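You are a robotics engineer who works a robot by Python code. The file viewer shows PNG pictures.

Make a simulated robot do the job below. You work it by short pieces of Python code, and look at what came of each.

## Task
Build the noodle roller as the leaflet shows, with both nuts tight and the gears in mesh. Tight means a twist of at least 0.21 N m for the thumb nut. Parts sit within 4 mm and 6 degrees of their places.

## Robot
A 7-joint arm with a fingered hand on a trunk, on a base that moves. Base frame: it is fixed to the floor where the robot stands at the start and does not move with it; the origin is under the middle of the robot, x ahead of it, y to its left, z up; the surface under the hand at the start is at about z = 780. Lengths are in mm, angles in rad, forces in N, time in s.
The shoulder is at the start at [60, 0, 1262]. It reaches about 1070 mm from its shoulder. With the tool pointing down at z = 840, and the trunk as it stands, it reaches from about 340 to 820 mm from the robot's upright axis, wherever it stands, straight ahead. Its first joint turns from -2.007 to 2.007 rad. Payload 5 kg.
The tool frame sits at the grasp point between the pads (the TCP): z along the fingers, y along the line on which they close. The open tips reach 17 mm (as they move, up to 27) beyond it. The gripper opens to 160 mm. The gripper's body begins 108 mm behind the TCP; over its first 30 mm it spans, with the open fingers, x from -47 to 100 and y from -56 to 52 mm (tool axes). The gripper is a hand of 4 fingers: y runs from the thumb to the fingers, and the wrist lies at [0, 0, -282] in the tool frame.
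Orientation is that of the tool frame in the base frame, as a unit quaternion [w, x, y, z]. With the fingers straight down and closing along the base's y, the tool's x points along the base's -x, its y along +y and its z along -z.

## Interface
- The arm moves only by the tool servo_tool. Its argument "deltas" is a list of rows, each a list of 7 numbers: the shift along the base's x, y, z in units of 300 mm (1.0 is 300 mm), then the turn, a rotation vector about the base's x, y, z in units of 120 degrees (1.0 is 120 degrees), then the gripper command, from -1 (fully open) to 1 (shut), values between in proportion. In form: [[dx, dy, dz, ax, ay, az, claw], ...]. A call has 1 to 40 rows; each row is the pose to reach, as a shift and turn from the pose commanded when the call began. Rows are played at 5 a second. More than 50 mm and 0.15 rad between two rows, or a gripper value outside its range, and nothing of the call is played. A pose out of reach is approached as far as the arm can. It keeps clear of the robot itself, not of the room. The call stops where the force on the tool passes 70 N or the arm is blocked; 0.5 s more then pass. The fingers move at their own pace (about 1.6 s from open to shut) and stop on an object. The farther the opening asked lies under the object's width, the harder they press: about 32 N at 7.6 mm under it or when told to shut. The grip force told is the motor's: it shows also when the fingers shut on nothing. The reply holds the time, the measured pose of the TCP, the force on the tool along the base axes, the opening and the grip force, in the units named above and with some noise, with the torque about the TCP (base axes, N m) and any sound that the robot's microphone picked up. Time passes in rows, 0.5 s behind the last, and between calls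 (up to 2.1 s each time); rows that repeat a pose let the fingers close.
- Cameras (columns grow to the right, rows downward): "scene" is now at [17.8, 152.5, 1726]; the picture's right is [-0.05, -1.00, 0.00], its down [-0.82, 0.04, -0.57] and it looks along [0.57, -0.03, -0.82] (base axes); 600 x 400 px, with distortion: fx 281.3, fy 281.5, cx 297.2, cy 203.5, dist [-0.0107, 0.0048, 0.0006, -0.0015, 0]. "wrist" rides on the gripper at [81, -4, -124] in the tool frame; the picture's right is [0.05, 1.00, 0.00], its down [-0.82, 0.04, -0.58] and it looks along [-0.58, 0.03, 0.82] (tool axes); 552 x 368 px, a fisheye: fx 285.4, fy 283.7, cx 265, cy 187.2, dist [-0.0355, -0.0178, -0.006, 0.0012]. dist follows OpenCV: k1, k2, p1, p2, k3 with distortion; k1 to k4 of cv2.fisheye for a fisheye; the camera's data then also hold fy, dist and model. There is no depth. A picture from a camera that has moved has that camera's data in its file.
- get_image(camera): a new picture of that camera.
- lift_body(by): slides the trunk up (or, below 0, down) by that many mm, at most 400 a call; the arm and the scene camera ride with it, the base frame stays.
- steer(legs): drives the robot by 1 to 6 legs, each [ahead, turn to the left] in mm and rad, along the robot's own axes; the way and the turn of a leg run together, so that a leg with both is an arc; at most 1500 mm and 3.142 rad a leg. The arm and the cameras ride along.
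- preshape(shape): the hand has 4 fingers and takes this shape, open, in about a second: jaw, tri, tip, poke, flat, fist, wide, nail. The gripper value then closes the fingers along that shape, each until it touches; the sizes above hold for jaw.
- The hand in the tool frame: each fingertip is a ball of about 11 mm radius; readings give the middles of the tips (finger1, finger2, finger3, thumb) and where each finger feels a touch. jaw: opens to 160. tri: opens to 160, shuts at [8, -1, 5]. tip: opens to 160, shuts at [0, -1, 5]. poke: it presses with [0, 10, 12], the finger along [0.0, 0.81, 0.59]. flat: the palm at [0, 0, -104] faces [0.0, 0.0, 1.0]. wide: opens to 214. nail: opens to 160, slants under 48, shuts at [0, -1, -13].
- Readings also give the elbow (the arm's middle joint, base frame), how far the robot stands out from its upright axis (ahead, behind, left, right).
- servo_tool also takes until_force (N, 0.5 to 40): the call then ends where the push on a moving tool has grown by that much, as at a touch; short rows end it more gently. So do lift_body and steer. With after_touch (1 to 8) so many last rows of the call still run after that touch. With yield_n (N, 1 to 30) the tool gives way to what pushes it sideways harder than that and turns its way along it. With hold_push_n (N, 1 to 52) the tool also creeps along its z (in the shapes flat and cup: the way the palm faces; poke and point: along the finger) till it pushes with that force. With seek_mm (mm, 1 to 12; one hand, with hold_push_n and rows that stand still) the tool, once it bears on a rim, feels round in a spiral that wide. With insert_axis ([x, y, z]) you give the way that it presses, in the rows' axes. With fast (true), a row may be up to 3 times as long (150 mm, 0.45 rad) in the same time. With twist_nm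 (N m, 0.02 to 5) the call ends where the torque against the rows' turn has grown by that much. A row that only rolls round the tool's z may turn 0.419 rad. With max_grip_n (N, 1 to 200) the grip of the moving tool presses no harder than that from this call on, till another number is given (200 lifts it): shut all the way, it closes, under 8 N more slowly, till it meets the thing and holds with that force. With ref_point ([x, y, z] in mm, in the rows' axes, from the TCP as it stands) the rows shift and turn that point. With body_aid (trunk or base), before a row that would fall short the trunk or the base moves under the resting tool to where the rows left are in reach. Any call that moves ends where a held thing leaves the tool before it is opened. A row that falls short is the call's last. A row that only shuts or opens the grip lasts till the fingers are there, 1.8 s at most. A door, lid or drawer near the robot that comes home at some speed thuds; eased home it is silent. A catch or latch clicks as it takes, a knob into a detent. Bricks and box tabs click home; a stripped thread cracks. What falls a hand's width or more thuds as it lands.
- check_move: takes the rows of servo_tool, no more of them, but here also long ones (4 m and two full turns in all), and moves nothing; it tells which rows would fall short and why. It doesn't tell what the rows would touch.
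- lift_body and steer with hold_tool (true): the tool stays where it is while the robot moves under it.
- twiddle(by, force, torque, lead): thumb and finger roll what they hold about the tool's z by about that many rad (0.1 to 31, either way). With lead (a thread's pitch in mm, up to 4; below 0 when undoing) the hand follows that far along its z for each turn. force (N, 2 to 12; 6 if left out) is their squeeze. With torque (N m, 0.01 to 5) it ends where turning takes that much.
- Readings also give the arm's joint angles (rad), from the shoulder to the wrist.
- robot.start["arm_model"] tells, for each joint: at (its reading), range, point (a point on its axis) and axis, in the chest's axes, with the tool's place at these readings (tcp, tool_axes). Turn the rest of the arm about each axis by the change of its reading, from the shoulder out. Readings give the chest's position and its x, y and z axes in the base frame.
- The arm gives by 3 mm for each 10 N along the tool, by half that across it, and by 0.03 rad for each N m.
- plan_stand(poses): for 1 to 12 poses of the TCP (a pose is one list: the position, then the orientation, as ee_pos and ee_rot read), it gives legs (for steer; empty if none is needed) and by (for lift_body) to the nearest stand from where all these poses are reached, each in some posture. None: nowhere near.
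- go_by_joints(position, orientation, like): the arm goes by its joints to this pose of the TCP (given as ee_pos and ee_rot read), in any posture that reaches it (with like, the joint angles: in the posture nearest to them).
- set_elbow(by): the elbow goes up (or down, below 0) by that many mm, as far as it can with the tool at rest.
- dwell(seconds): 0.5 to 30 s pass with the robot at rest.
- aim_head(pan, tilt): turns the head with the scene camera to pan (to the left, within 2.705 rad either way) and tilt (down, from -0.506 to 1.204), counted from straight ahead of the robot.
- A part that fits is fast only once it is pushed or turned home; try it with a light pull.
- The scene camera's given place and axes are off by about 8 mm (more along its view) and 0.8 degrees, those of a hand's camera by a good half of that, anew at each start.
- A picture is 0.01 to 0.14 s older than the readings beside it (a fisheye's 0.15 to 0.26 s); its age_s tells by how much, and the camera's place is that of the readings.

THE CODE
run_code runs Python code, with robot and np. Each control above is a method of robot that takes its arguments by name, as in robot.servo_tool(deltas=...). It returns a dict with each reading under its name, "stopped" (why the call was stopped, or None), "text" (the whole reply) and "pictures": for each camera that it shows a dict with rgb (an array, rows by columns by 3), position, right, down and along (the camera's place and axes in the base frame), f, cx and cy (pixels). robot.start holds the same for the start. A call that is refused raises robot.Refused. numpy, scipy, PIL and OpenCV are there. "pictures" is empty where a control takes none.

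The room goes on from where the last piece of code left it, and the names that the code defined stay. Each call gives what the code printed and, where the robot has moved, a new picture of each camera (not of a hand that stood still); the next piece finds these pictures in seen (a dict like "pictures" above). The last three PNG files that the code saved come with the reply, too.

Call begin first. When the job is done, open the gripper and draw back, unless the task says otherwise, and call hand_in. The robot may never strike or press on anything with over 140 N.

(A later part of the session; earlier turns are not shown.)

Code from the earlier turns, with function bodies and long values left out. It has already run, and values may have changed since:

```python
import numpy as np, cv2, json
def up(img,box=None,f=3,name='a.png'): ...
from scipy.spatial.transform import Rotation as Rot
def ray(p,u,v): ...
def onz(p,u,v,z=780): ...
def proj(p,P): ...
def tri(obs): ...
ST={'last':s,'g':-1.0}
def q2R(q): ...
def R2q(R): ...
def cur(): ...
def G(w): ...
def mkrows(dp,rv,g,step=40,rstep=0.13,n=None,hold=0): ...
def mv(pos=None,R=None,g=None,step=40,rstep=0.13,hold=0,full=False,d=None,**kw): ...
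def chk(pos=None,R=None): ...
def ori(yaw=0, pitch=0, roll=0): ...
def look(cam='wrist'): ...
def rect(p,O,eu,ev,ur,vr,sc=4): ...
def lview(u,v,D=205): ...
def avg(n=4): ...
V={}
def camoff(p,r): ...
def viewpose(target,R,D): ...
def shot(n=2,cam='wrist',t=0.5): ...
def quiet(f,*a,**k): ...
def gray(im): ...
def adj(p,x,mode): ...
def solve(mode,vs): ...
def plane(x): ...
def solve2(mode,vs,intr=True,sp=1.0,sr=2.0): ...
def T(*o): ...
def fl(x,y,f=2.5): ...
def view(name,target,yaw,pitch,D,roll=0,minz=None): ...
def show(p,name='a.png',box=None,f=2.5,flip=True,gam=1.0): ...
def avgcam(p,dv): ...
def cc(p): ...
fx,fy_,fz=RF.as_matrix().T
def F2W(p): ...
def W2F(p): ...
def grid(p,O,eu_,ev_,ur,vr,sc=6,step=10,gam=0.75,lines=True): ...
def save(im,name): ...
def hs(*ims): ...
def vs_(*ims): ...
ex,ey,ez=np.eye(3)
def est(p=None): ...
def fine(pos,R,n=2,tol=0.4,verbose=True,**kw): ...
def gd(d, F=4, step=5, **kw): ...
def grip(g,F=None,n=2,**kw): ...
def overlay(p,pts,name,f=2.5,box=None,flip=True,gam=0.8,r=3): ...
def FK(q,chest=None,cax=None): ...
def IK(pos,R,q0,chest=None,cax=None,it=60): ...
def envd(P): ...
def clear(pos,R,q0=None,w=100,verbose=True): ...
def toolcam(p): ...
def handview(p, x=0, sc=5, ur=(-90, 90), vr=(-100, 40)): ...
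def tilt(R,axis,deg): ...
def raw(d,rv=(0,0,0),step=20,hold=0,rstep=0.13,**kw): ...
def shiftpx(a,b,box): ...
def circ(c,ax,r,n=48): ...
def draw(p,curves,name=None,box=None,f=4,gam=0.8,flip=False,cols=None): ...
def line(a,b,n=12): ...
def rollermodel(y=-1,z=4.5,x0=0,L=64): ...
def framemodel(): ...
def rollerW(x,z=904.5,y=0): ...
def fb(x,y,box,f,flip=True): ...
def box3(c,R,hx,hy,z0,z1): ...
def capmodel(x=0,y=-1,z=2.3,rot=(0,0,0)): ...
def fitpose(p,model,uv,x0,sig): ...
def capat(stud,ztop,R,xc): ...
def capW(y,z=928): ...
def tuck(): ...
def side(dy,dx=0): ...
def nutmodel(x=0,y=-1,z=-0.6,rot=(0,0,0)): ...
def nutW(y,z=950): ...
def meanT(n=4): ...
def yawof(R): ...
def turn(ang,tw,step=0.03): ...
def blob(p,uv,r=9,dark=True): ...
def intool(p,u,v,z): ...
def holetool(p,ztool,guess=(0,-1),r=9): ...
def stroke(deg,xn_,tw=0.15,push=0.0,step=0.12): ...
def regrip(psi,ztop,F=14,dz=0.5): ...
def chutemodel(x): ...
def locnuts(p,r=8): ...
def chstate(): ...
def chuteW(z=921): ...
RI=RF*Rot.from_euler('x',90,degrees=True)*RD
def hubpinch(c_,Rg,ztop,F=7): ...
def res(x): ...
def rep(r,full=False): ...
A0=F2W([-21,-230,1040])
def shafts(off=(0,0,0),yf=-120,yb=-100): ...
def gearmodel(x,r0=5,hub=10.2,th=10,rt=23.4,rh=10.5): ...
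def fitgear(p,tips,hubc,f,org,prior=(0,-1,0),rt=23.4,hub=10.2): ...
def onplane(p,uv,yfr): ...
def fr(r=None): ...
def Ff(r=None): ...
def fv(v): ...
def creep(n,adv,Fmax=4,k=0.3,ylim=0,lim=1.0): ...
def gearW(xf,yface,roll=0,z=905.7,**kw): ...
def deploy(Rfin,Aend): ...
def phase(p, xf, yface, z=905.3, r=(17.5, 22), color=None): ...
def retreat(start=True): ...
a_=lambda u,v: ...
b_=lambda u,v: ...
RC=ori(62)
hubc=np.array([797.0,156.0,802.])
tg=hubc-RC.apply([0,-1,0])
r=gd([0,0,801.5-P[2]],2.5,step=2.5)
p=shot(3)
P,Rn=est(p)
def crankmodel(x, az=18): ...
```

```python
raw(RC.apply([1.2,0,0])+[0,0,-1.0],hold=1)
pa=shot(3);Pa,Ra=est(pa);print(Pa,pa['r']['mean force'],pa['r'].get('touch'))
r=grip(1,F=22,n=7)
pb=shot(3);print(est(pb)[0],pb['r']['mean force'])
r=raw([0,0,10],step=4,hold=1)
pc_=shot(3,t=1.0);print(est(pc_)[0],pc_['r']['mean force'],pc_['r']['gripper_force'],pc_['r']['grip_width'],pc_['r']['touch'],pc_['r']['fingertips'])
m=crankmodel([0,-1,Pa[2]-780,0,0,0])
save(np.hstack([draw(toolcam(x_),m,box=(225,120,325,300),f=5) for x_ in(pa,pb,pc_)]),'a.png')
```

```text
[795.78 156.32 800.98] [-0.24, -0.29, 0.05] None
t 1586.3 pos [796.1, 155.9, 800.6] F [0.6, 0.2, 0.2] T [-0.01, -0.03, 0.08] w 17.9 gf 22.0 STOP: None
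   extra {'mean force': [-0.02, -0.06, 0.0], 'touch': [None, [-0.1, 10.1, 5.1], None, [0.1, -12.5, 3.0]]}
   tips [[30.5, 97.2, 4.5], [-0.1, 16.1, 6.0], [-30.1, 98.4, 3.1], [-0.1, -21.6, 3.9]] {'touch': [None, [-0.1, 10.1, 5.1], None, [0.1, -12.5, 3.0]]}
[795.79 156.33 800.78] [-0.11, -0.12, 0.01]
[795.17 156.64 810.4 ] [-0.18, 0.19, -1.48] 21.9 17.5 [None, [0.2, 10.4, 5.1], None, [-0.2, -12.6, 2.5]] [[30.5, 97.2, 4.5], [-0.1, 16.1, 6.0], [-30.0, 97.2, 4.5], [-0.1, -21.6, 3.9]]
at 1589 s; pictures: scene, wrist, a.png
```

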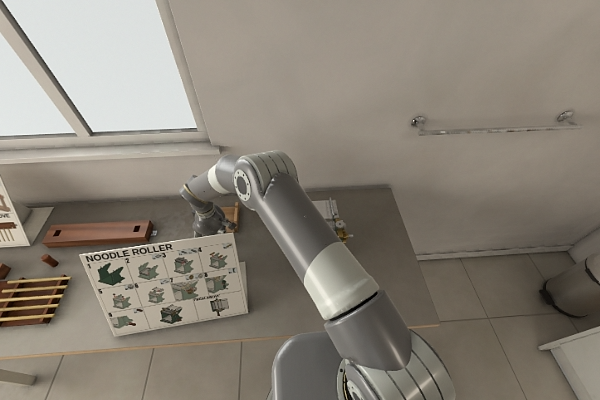

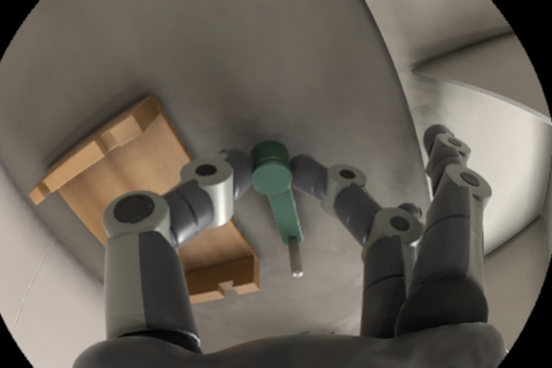

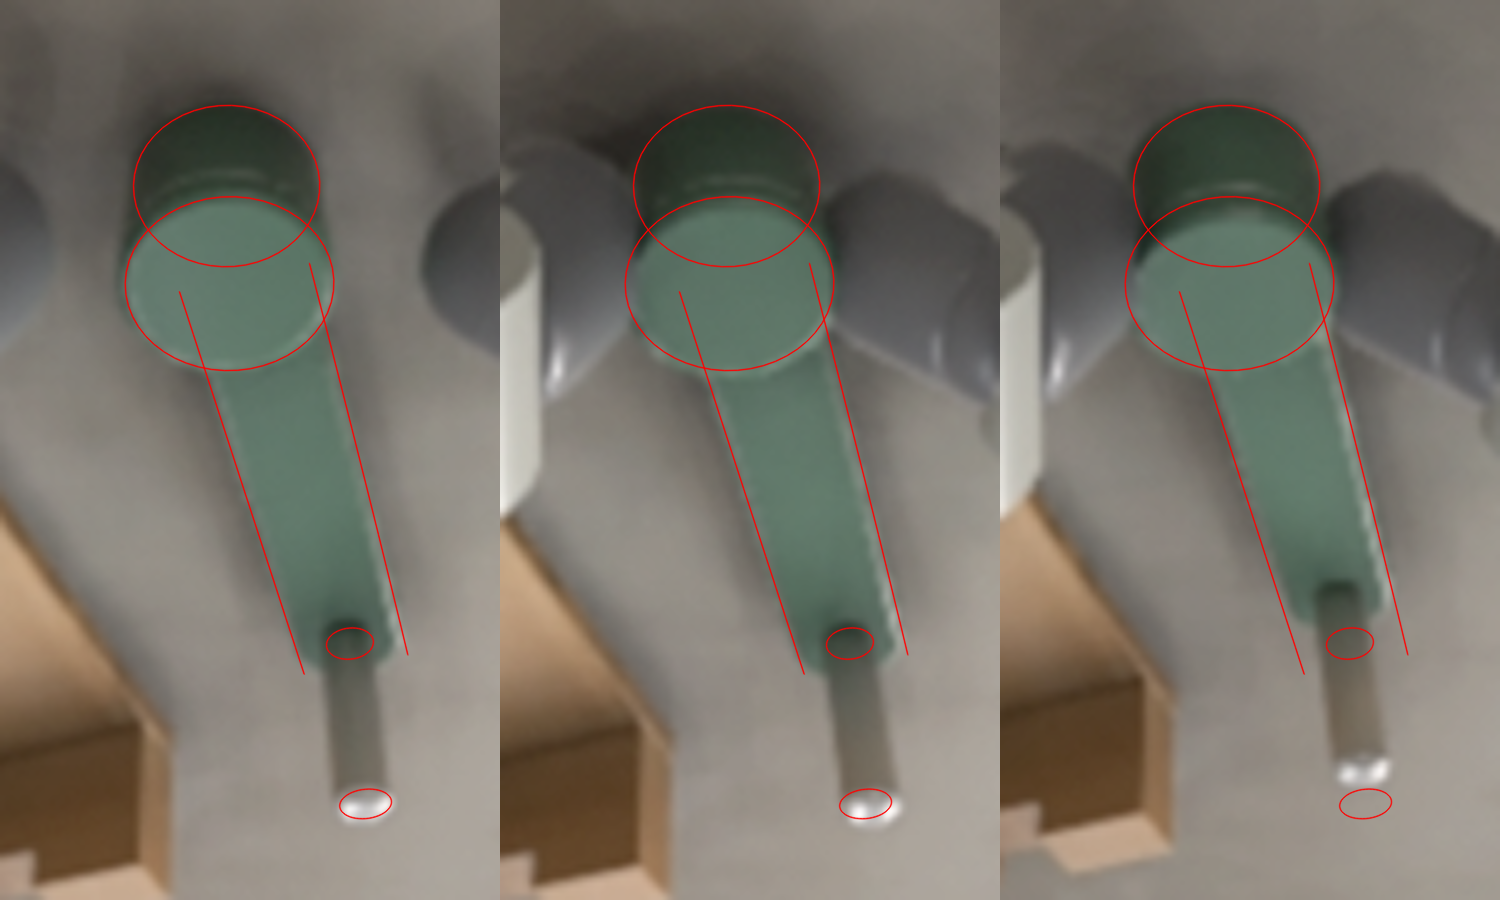

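```python
ua=np.array([np.cos(np.radians(80)),np.sin(np.radians(80)),0])
ims=[]
for dz,du in[(10,1),(12,4),(12,6)]:
    r=raw(ua*du+[0,0,dz],step=4,hold=1)
    p=shot(2,t=1.0);print(est(p)[0],p['r']['mean force'],p['r']['gripper_force'],p['r']['grip_width'],p['r']['touch'])
    ims.append(draw(toolcam(p),m,box=(225,120,325,300),f=5))
save(np.hstack(ims),'a.png')
```

```text
[795.56 157.14 820.22] [0.11, 0.07, -1.42] 22.2 17.5 [None, [0.1, 10.4, 5.1], None, [0.8, -13.4, 2.8]]
[796.73 162.99 831.18] [0.12, 0.03, -1.16] 22.1 17.5 [None, [0.1, 9.7, 4.2], None, [-0.3, -13.1, 2.8]]
[796.91 168.51 843.71] [-0.16, -0.08, -1.4] 21.8 17.5 [None, [0.0, 10.1, 5.1], None, [0.2, -13.1, 2.6]]
at 1595 s; pictures: scene, wrist, a.png
```

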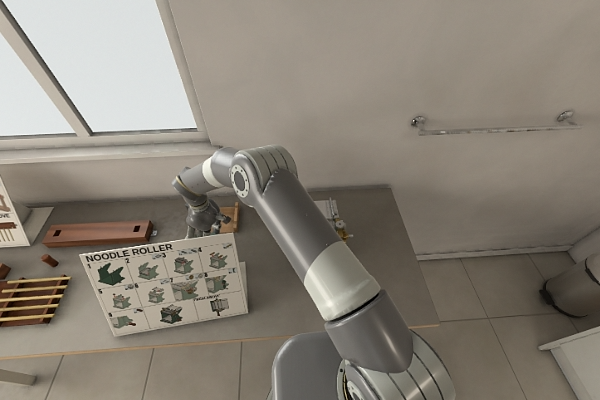

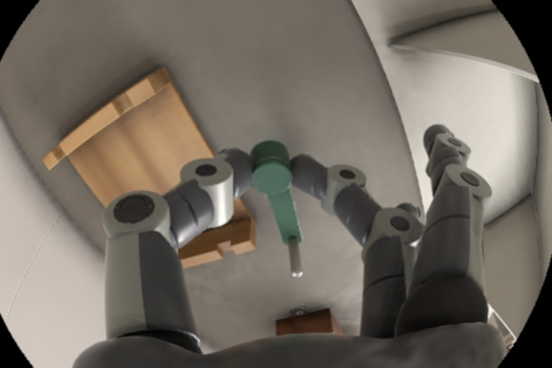

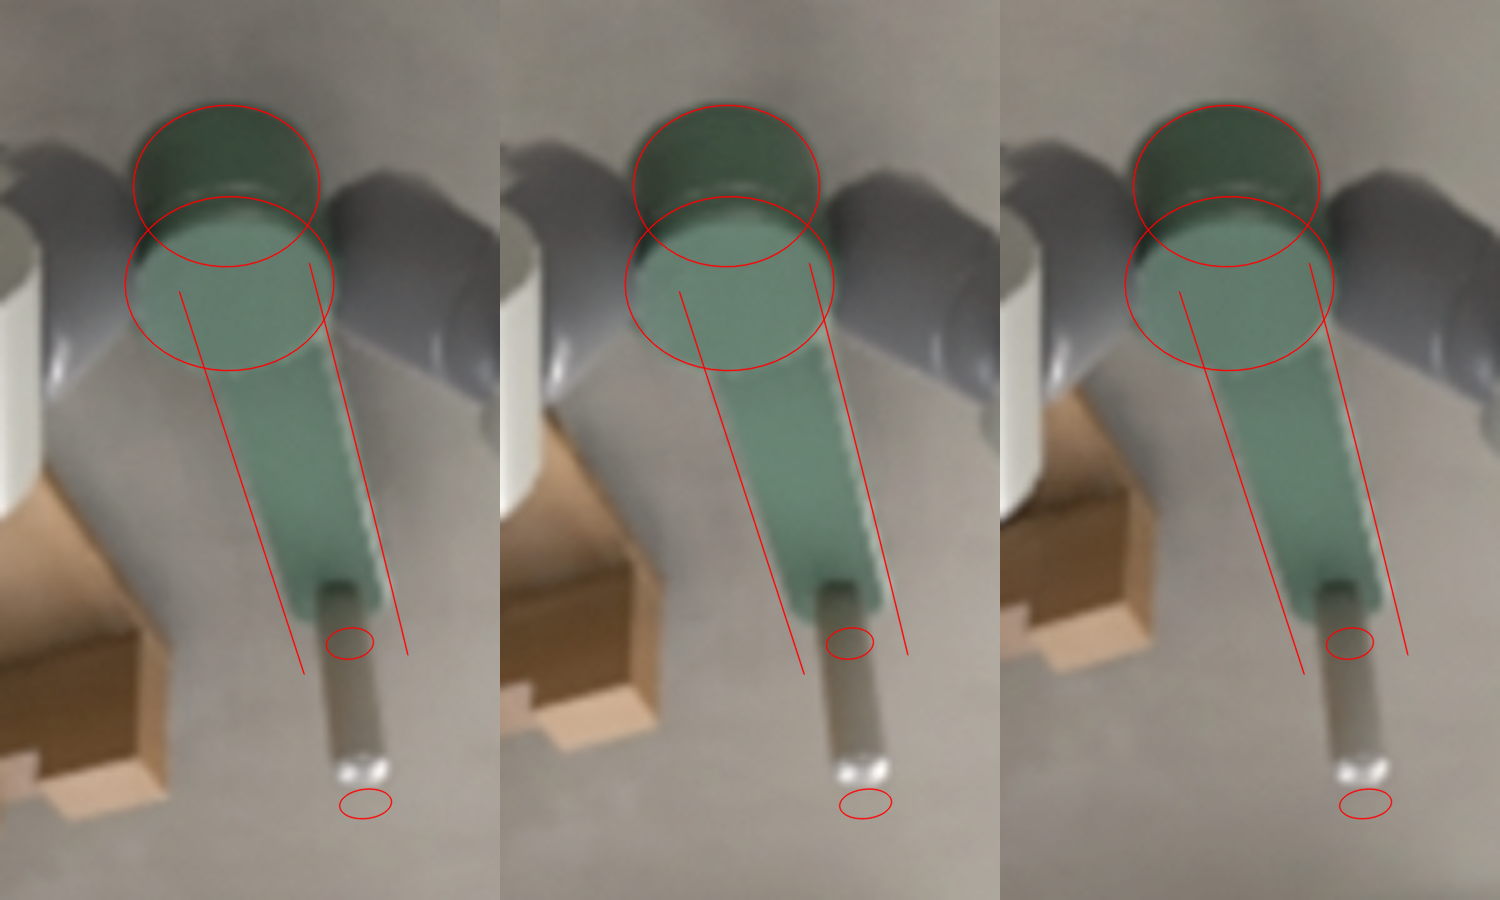

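```python
r=mv([835,140,895],RC,step=12)
r=mv([860,40,990],RC,step=15)
r=mv([800,-110,1090],ori(30),step=15,rstep=0.08)
p=look();i1=draw(toolcam(p),m,box=(225,120,325,300),f=5)
r=mv([690,-300,1100],ori(-40),step=15,rstep=0.08)
r=mv([660,-320,1100],ori(-108),step=15,rstep=0.08);print(r['joint angles'],r['elbow'])
p=shot(2);i2=draw(toolcam(p),m,box=(225,120,325,300),f=5)
save(np.hstack([i1,i2]),'a.png')
RK=Rot.from_rotvec(fy_*np.radians(108))*RI
chk(A0,RK)
```

```text
t 1596.5 pos [835.7, 138.1, 895.0] F [-0.9, -0.2, -0.6] T [0.01, 0.04, 0.02] w 16.8 gf 21.8 STOP: None
   extra {'touch': [None, [0.2, 10.3, 6.6], None, [-0.5, -12.6, 3.9]]}
t 1599.0 pos [859.6, 41.9, 991.0] F [-0.3, -0.6, -1.4] T [-0.04, -0.02, 0.02] w 16.1 gf 21.7 STOP: None
   extra {'touch': [None, [0.2, 10.1, 6.0], None, [-0.1, -13.6, 4.0]]}
t 1602.1 pos [800.1, -109.7, 1089.1] F [-0.2, 0.8, -1.3] T [-0.04, 0.05, 0.01] w 16.1 gf 22.3 STOP: None
   extra {'touch': [None, [-0.1, 9.7, 5.8], None, [0.1, -13.2, 4.7]]}
t 1605.6 pos [688.5, -301.2, 1102.5] F [-0.3, 0.2, -0.6] T [-0.01, 0.03, 0.05] w 16.1 gf 21.8 STOP: None
   extra {'touch': [None, [0.6, 10.2, 5.0], None, [0.2, -12.8, 4.0]]}
t 1609.2 pos [661.3, -320.4, 1096.5] F [-0.1, -0.5, -1.8] T [0.08, -0.02, -0.04] w 16.1 gf 21.6 STOP: None
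   extra {'touch': [None, [-0.1, 10.7, 4.9], None, [0.6, -12.7, 4.2]]}
[0.059, 0.199, -0.147, 2.176, -0.194, 0.89, -0.145] [366.2, -257.3, 1635.7]
every row is in reach
fingertips at the last pose, as now bent (base frame): [[814.0, -440.0, 1040.0], [728.0, -437.0, 1036.0], [792.0, -440.0, 984.0], [691.0, -438.0, 1048.0]]
at 1610 s; pictures: scene, wrist, a.png
```

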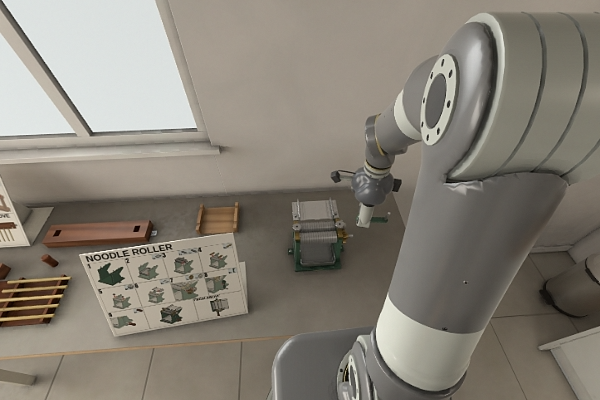

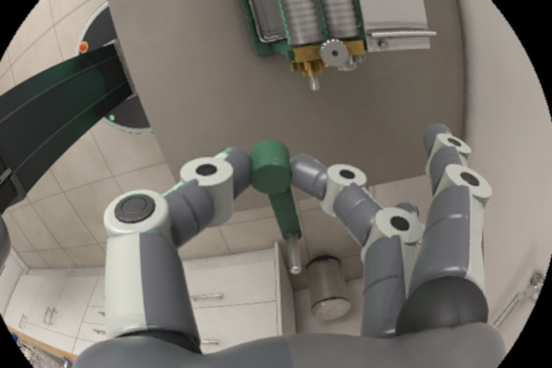

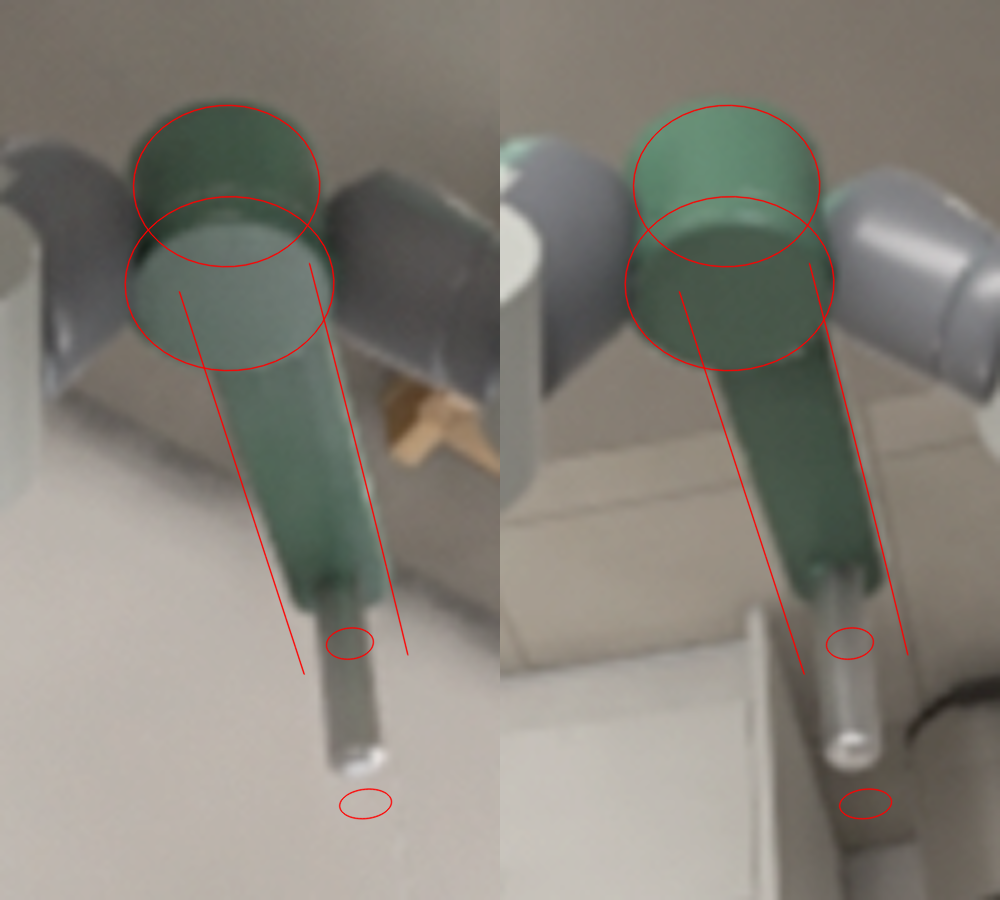

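```python
p0,R0=cur()
Rh=Rot.from_rotvec((RK*R0.inv()).as_rotvec()*0.5)*R0
r=mv([690,-380,1060],Rh,step=20,rstep=0.09);print(r['joint angles'],r['elbow'])
r=mv(A0,RK,step=20,rstep=0.09);print(r['joint angles'],r['elbow'])
p=shot(2);V['k1']=p
draw(toolcam(p),m,'a.png',box=(225,120,325,300),f=6);
```

```text
t 1612.0 pos [689.0, -379.5, 1061.4] F [-1.1, 0.0, -1.1] T [0.03, 0.01, -0.03] w 16.0 gf 21.8 STOP: None
   extra {'touch': [None, [0.2, 10.0, 5.6], None, [0.1, -12.5, 4.0]]}
[0.644, 0.672, -0.038, 1.792, 0.202, 1.541, -1.185] [469.9, -406.2, 1541.0]
t 1614.3 pos [713.6, -446.1, 1040.0] F [-0.4, 0.2, -0.3] T [-0.01, 0.0, 0.01] w 16.0 gf 22.0 STOP: None
   extra {'touch': [None, [0.5, 10.3, 4.9], None, [0.2, -13.4, 4.3]]}
[1.002, 1.354, 0.316, 1.122, -0.295, 2.477, -1.571] [473.8, -556.3, 1311.1]
at 1615 s; pictures: scene, wrist, a.png
```

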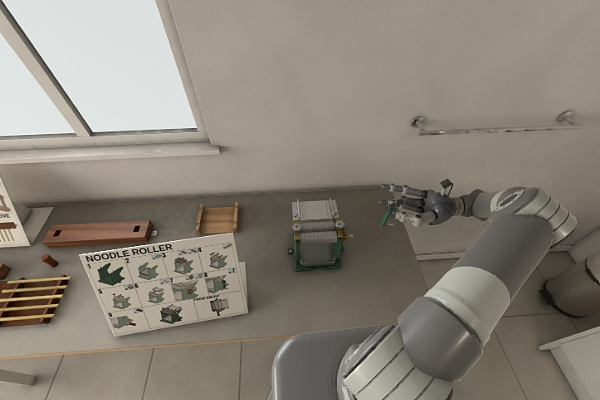

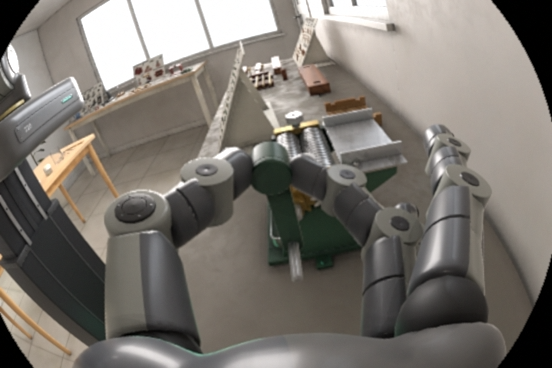

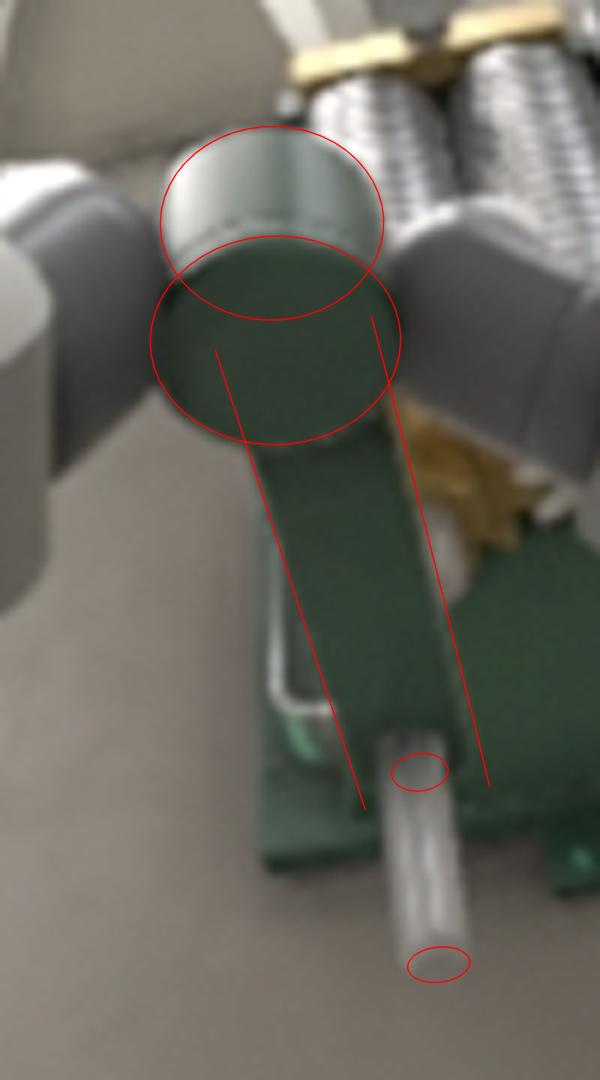

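```python
r=rep(robot.lift_body(by=-100));print(r['joint angles'],r['elbow'])
r=rep(robot.set_elbow(by=-90));print(r['joint angles'],r['elbow'])
r=mv(F2W([-21,-205,905]),RK,step=15)
P,Rn=fine(F2W([-21,-205,905]),RK,n=2);print(ST['last']['joint angles'])
p=shot(4);V['k2']=p;print(p['r']['fingertips'],p['r']['grip_width'],p['r']['touch'])
draw(toolcam(p),m,'a.png',box=(225,90,325,300),f=5);
draw(p,shafts((0,0,0.5)),'b.png',box=(235,90,315,200),f=10);
draw(p,[],'c.png',box=(255,220,325,300),f=10);
```

```text
t 1616.5 pos [713.3, -445.6, 938.8] F [-0.3, -0.4, -1.0] T [-0.01, -0.01, -0.02] w 16.0 gf 22.1 STOP: None
   extra {'touch': [None, [0.1, 9.6, 5.0], None, [0.2, -13.0, 4.0]]}
[0.995, 1.349, 0.302, 1.124, -0.29, 2.485, -1.583] [474.5, -559.9, 1211.0]
t 1618.3 pos [713.5, -445.8, 938.8] F [0.0, -0.3, -1.5] T [0.02, -0.02, -0.01] w 16.0 gf 21.9 STOP: None
   extra {'touch': [None, [0.1, 10.3, 5.1], None, [-0.2, -13.4, 3.8]]}
[1.262, 1.468, 0.82, 1.161, -0.492, 2.234, -1.119] [401.1, -603.7, 1154.3]
t 1619.3 pos [712.9, -417.6, 903.1] F [0.4, -0.2, -1.8] T [0.0, 0.0, 0.0] w 16.1 gf 22.0 STOP: None
   extra {'touch': [None, [-0.1, 10.9, 5.0], None, [0.2, -13.0, 4.7]]}
at [ 714.47 -418.22  906.67] err [1.41 0.35 1.67] roterr(mrad) [ 4.84 -1.42  1.14] F [-0.52, -0.55, -1.13]
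[1.243, 1.504, 0.798, 1.197, -0.44, 2.136, -1.108]
[[30.5, 97.2, 4.5], [-0.1, 16.1, 6.0], [-29.8, 94.0, 3.5], [-0.1, -21.6, 3.9]] 16.1 [None, [0.7, 10.1, 4.6], None, [0.0, -12.9, 3.9]]
at 1623 s; pictures: scene, wrist, a.png, b.png, c.png
```

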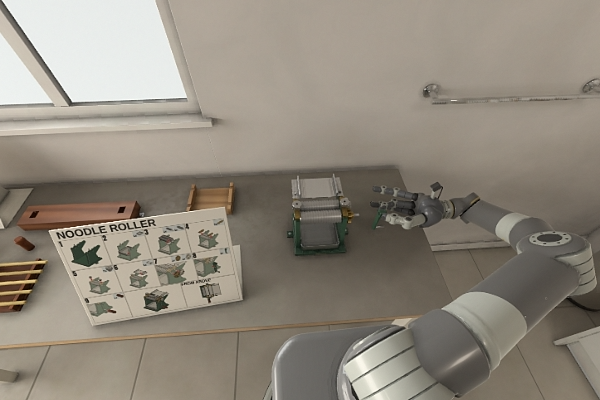

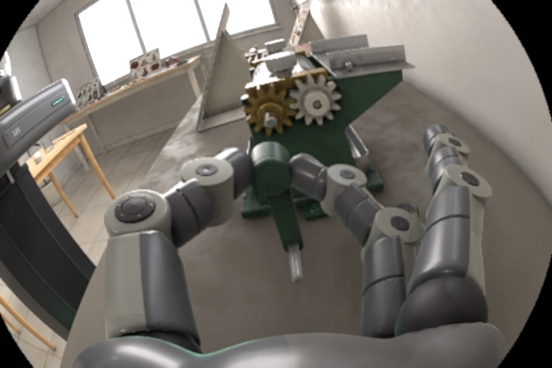

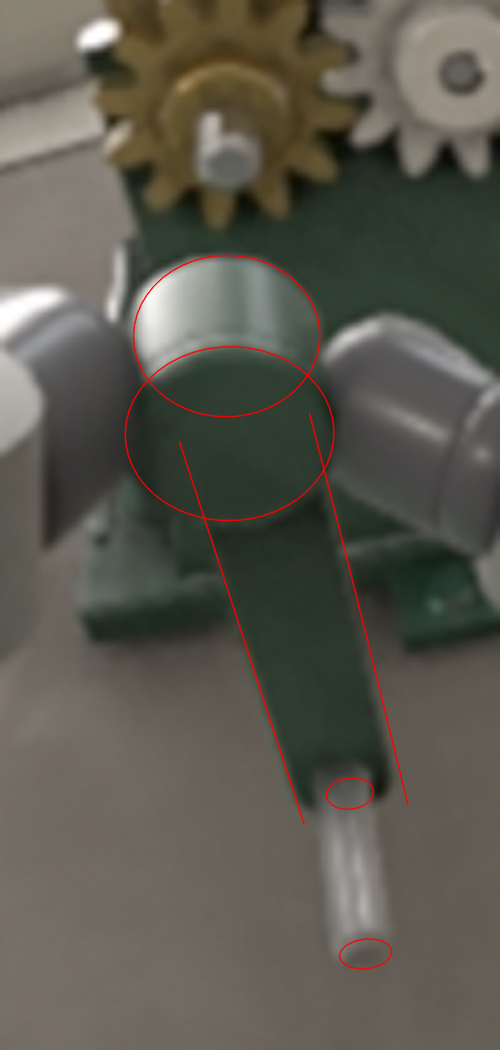

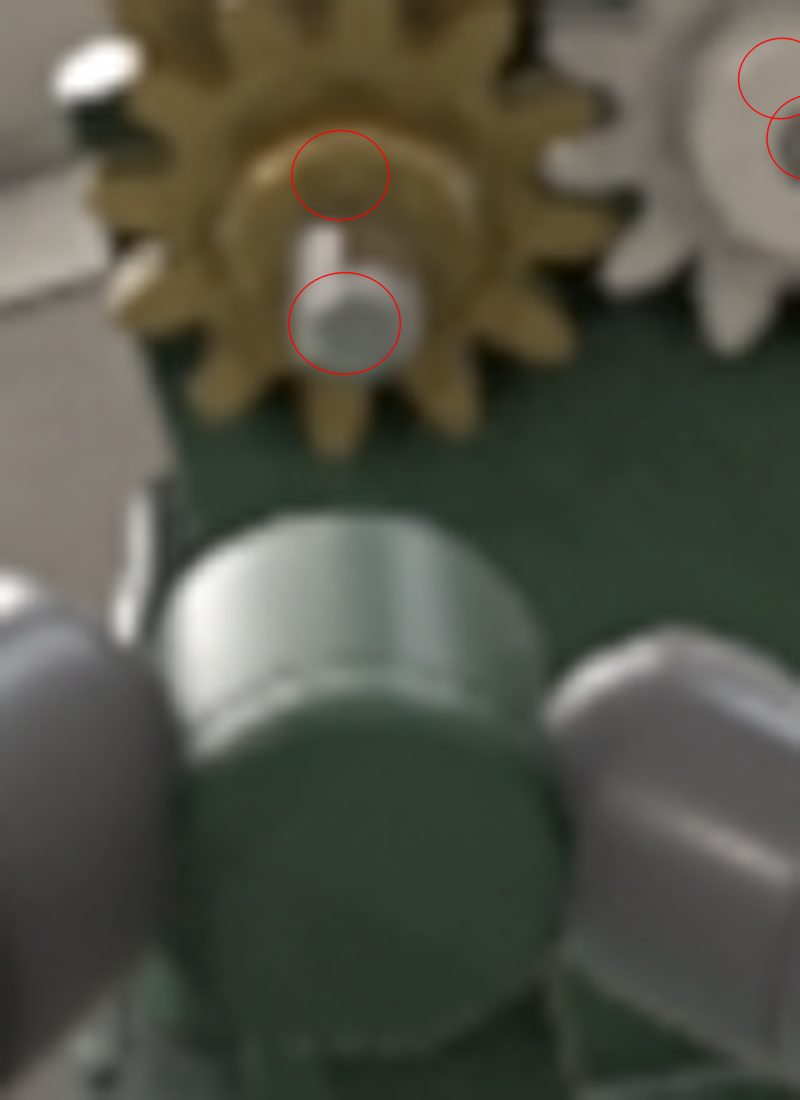

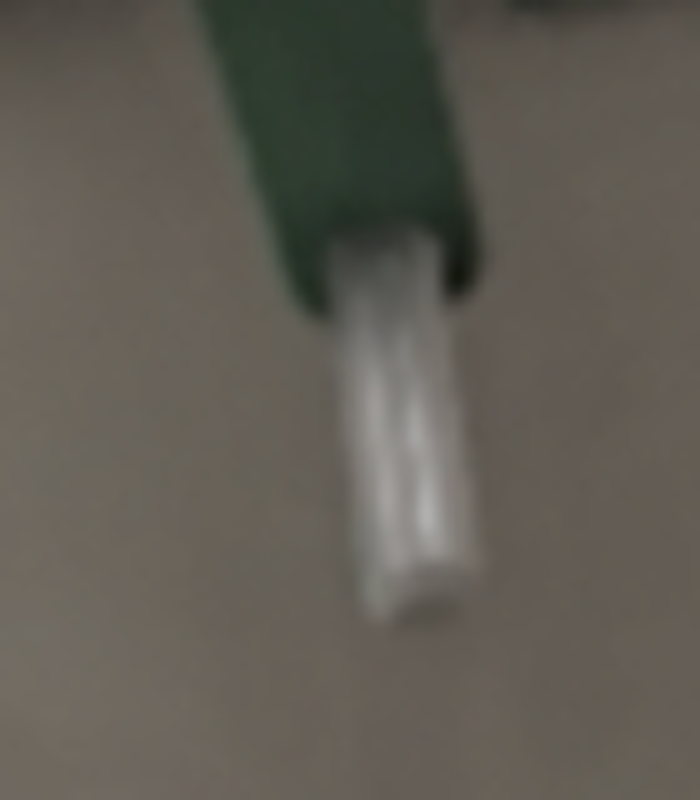

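```python
RK2=Rot.from_rotvec(fx*np.radians(-1.5))*RK
r=mv(F2W([-19.2,-155,905.3]),RK2,step=12,until_force=4)
P,Rn=fine(F2W([-19.2,-148,905.3]),RK2,n=3,tol=0.5)
r=robot.dwell(seconds=1);ST['last']=r;F0=np.array(r['mean force']);print(F0)
r=raw(fy_*10,step=1.5,until_force=2.5);print(fr(),r['stopped'])
p=shot(2);print(W2F(est(p)[0]),Ff(),p['r']['torque'])
draw(toolcam(p),m,'a.png',box=(205,80,345,300),f=5,gam=0.7);
```

```text
t 1625.2 pos [715.5, -367.7, 904.8] F [0.1, 0.3, -1.1] T [-0.01, 0.05, 0.02] w 16.1 gf 22.4 STOP: None
   extra {'touch': [None, [-0.4, 10.1, 4.6], None, [0.6, -13.2, 4.4]]}
at [ 714.25 -360.69  905.83] err [-1.45  0.91  0.53] roterr(mrad) [-4.14  2.07  1.53] F [0.15, -0.17, -1.31]
[ 0.14 -0.33 -0.99]
frame pos [ -19.6 -141.5  904.8] F [-0.3 -0.4 -1.9] stopped in row 7: the force on the tool changed by as much as was asked; the commanded pose now lies on the row's line, as far along as the tool got
[ -21.02 -140.99  905.69] [ 0.55 -0.25 -0.91] [0.04, -0.01, -0.02]
at 1632 s; pictures: scene, wrist, a.png
```

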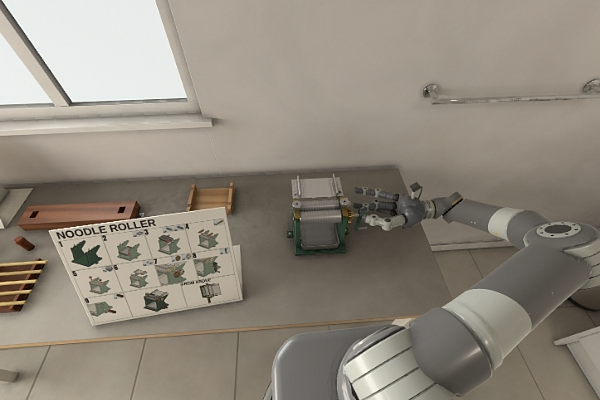

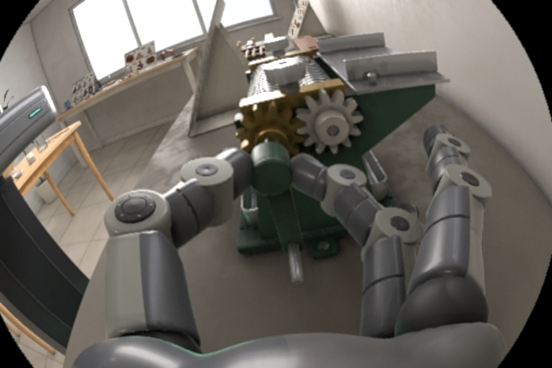

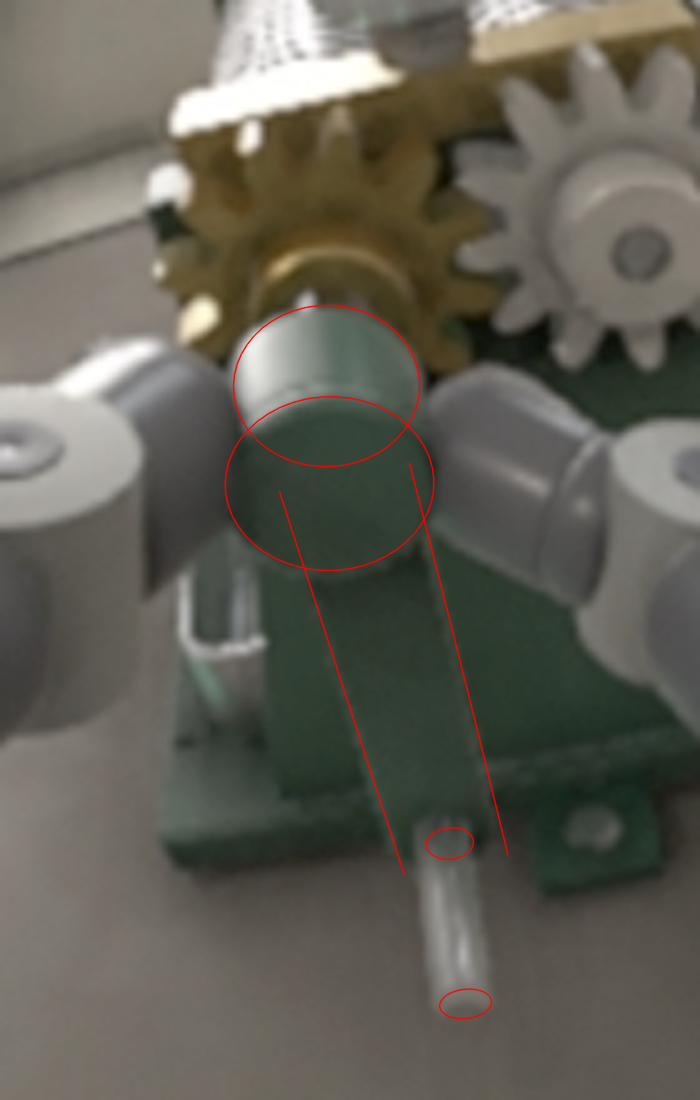

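```python
F0=np.array([0,0,-1.25])
r=raw(fv([0.6,0,-0.6]),hold=3);print(fr())
creep(8,1.0,ylim=-132,k=0.3,Fmax=3)
p=shot(2);print(W2F(est(p)[0]),Ff(),p['r']['torque'],p['r']['touch'])
draw(toolcam(p),m,'a.png',box=(205,80,345,300),f=5,gam=0.7);
```

```text
frame pos [ -19.5 -141.9  904.9] F [ 0.2 -0.  -1.5]
[ -19.2 -140.1  904.7] [ 0.5 -1.  -0.2] [-0.05, 0.0, -0.03] 16.1 None
[ -19.1 -139.5  904.8] [ 0.6 -0.3 -0.8] [-0.06, -0.03, -0.02] 16.1 None
[ -19.2 -138.   904.1] [-0.2  0.  -0.1] [0.01, 0.0, 0.01] 16.1 None
[ -19.2 -138.   904.1] [-0.1  0.1  0. ] [0.01, 0.02, -0.02] 16.1 None
[ -20.5 -136.7  903.9] [ 0.1 -0.3 -0.4] [0.0, -0.02, 0.02] 16.1 None
[ -20.  -135.3  904. ] [0.5 0.3 0.1] [-0.01, -0.01, -0.03] 16.1 None
[ -19.6 -136.2  903.4] [-1.2 -0.3  0.2] [-0.02, -0.01, 0.04] 16.0 None
[ -18.4 -134.4  904.2] [-1.1 -0.9  0.2] [0.01, -0.02, 0.02] 16.0 None
[ -19.68 -134.21  904.  ] [-1.42 -0.13  0.45] [0.03, -0.02, 0.02] [None, [-0.2, 9.8, 5.0], None, [-0.2, -13.8, 3.6]]
at 1641 s; pictures: scene, wrist, a.png
```

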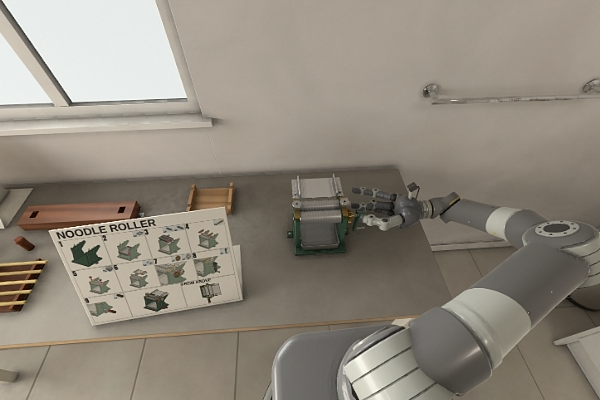

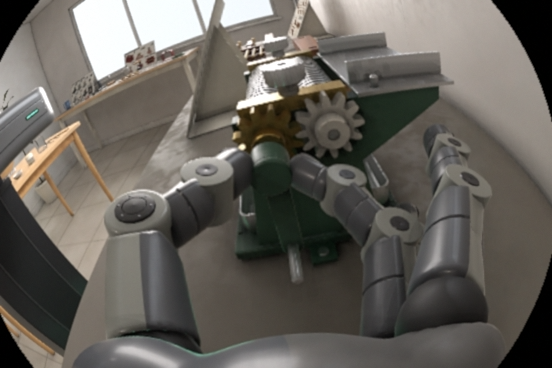

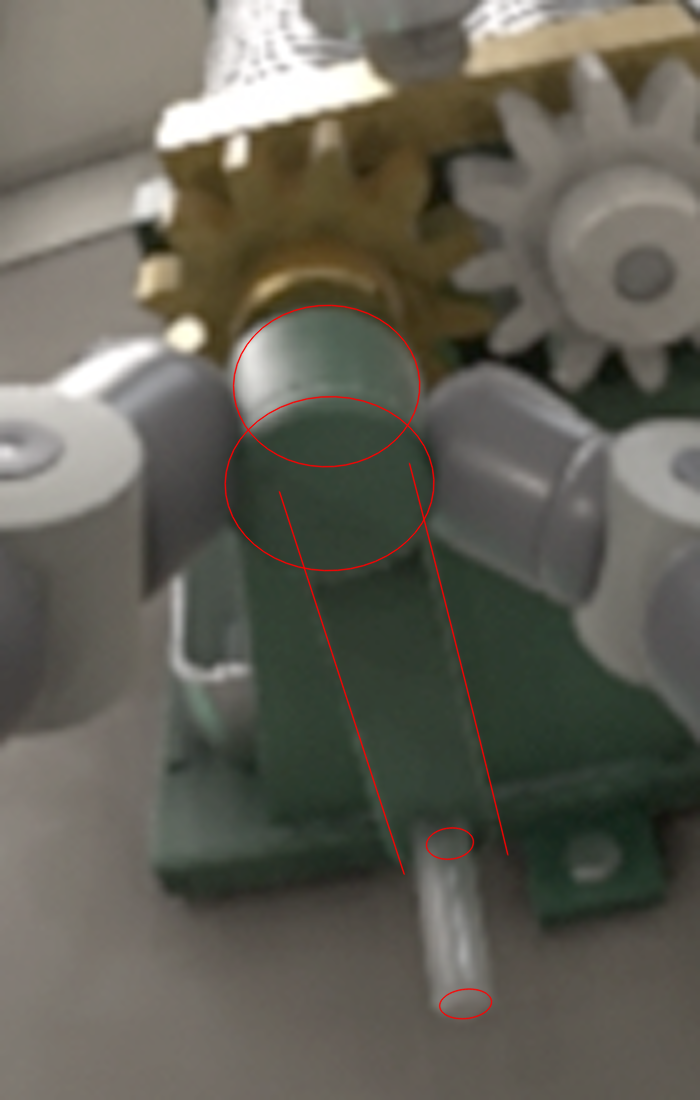

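```python
P,Rn=est(p);uv=(np.array([462,1004])+.5)/5-.5+[205,80]
print('pin top',onplane(p,uv,W2F(P)[1]+21-38+1))
creep(12,1.3,ylim=-120,k=0.3,Fmax=4)
p=shot(2);print(W2F(est(p)[0]),Ff(),p['r']['torque'],p['r']['touch'])
draw(toolcam(p),m,'a.png',box=(205,80,345,300),f=5,gam=0.7);
```

```text
pin top [ -21.84 -150.21  825.06]
[ -19.8 -132.4  904.2] [ 0.   0.5 -0.1] [0.04, -0.03, 0.02] 16.0 None
[ -20.8 -130.3  905.9] [ 0.3  0.1 -0.2] [-0.02, -0.01, 0.04] 16.0 None
[ -21.1 -130.   905.2] [ 1.6 -0.1 -0.1] [-0.01, -0.03, 0.0] 16.0 None
[ -21.6 -127.2  903.6] [0.3 0.2 0.2] [-0.03, -0.01, 0.03] 16.0 None
[ -19.9 -127.3  904.5] [-0.5 -0.6  1.1] [-0.01, 0.02, -0.03] 16.0 None
[ -19.  -125.3  905.3] [-0.7  0.  -0.6] [-0.03, -0.03, 0.02] 16.0 None
[ -19.4 -124.8  905.5] [ 1.5 -1.3 -2. ] [-0.01, 0.02, -0.03] 16.0 None
[ -19.3 -124.6  904.9] [-0.2 -3.7  0.1] [-0.04, 0.01, -0.09] 16.5 None
[ -19.2 -124.3  904.8] [-1.1 -5.6  0.8] [-0.03, -0.01, -0.11] 16.6 None
[ -19.1 -124.3  904.9] [-0.6 -5.3  0.8] [-0.02, -0.01, -0.08] 16.6 None
[ -19.1 -124.3  904.9] [-0.9 -5.7  0.9] [-0.01, -0.03, -0.07] 16.6 None
[ -19.  -124.4  905. ] [-0.3 -4.2 -1.5] [-0.05, -0.06, -0.09] 16.6 None
[ -20.17 -124.62  904.54] [ 0.35 -4.2  -1.85] [0.0, -0.05, -0.09] [None, [0.1, 10.1, 5.3], None, [-0.1, -13.3, 2.7]]
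at 1652 s; pictures: scene, wrist, a.png
```

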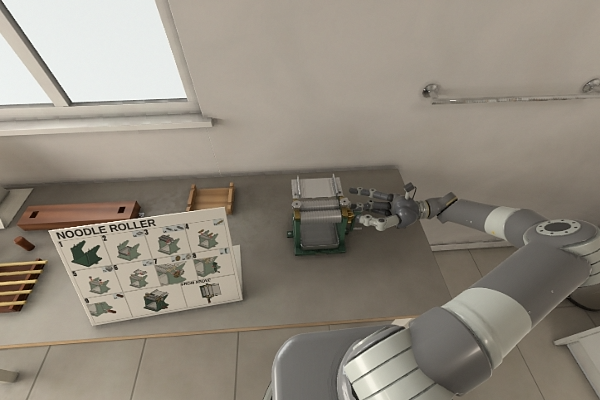

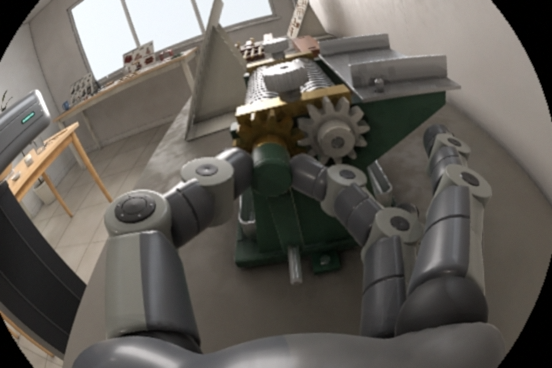

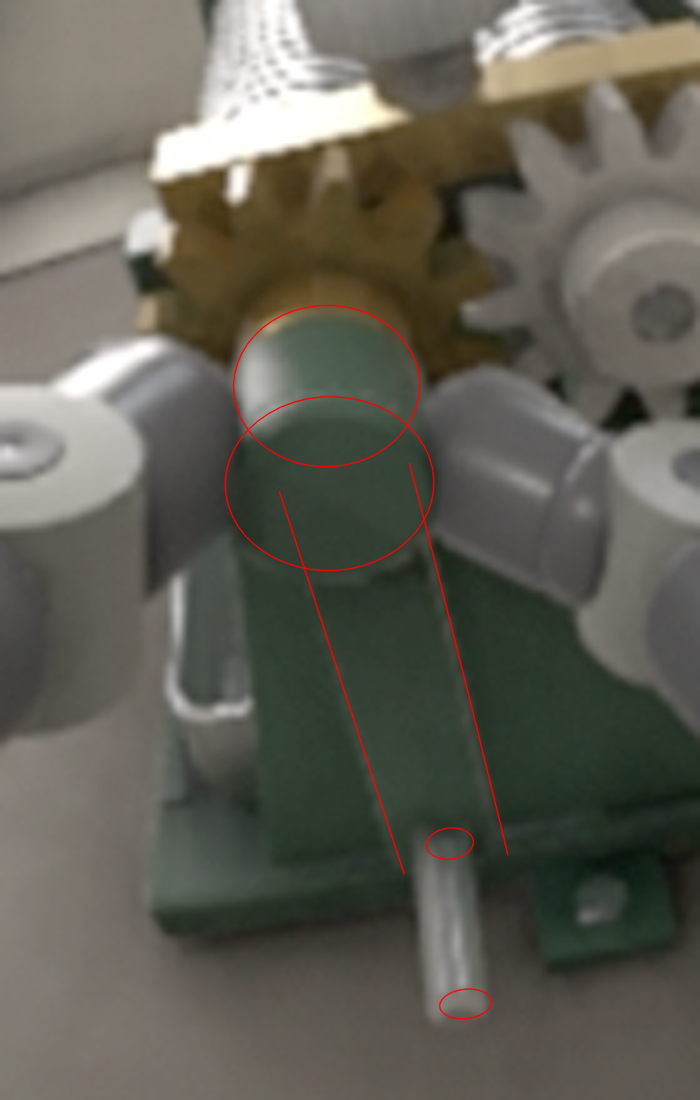

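```python
def snd(r): return [l for l in r['text'].split('\n') if 'sound' in l or 'click' in l or 'hear' in l]
for i in range(7):
    r=raw(fy_*1.2,hold=3);print(W2F(r['ee_pos']).round(1),Ff().round(1),r['torque'],r['grip_width'],r.get('touch'),snd(r))
    if Ff()[1]<-13 or r['stopped']: break
for i in range(9):
    r=raw(-fy_*1.2,hold=3);y_=W2F(r['ee_pos'])[1];print('pull',W2F(r['ee_pos']).round(1),Ff().round(1),r['grip_width'],snd(r))
    if Ff()[1]>3 or y_<-127.5 or r['stopped']: break
```

```text
[ -20.4 -123.1  905.5] [ 1.2 -7.3  0.3] [-0.02, -0.02, -0.09] 16.9 [None, [-0.4, 10.6, 6.2], None, [-0.8, -13.8, 2.8]] []
[ -20.6 -123.   905.7] [ 1.8 -7.7 -1.6] [-0.05, -0.02, -0.11] 16.9 [None, [0.6, 10.0, 5.5], None, [0.3, -13.3, 3.3]] []
[ -20.8 -122.8  905.7] [ 1.3 -9.5 -1.8] [-0.09, -0.02, -0.1] 17.0 [None, [-0.2, 10.6, 5.8], None, [0.2, -12.8, 3.3]] []
[ -20.5 -122.6  905.5] [ -0.5 -11.6   0.7] [-0.03, 0.0, -0.09] 17.2 [None, [0.0, 9.9, 6.6], None, [0.0, -13.1, 3.1]] []
[ -20.3 -123.4  904.8] [  1.  -13.5  -1. ] [0.01, 0.03, -0.1] 17.2 [None, [-0.4, 11.4, 6.5], None, [0.2, -13.3, 2.6]] []
pull [ -20.4 -123.6  904.9] [  2.  -10.8  -1.4] 17.2 []
pull [ -20.6 -123.6  904.9] [ 1.5 -9.7 -1.9] 17.2 []
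pull [ -20.6 -123.7  904.9] [ 2.4 -8.3 -2.2] 17.2 []
pull [ -20.7 -123.9  904.7] [ 2.7 -6.7 -0.2] 17.2 []
pull [ -20.1 -123.6  904.4] [ 2.6 -2.8  0.3] 17.2 []
pull [ -20.1 -123.9  904.6] [ 3.5 -0.6 -1.6] 17.1 []
pull [ -20.2 -124.1  904.7] [ 3.5  1.1 -2.4] 17.1 []
pull [ -19.7 -124.8  905.3] [ 0.7  1.4 -2.8] 17.0 []
pull [ -19.7 -124.9  905.1] [ 2.2  2.4 -0.8] 17.0 []
at 1665 s; pictures: scene, wrist
```

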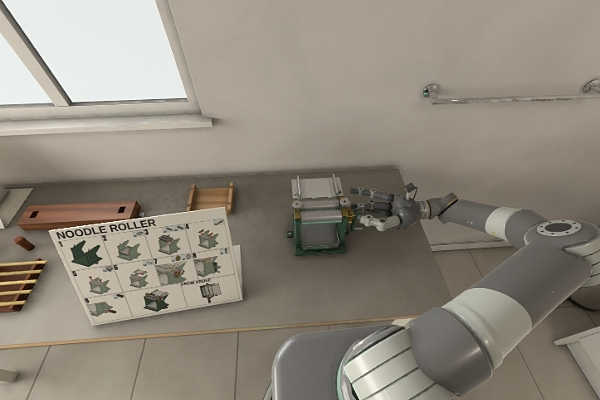

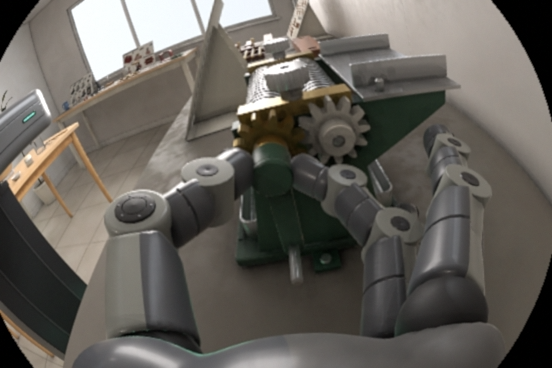

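```python
for i in range(4):
    F=Ff();r=raw(fv([0.2*F[0],-1.0,0.2*F[2]]),hold=3);y_=W2F(r['ee_pos'])[1];print('pull',W2F(r['ee_pos']).round(1),Ff().round(1),r['grip_width'],snd(r))
    if Ff()[1]>4.5 or y_<-127.5 or r['stopped']: break
```

```text
pull [ -19.5 -125.3  905. ] [0.8 2.5 0.8] 17.0 []
pull [ -20.5 -127.9  905.9] [ 0.5  4.6 -0.9] 17.0 []
at 1667 s; pictures: scene, wrist
```

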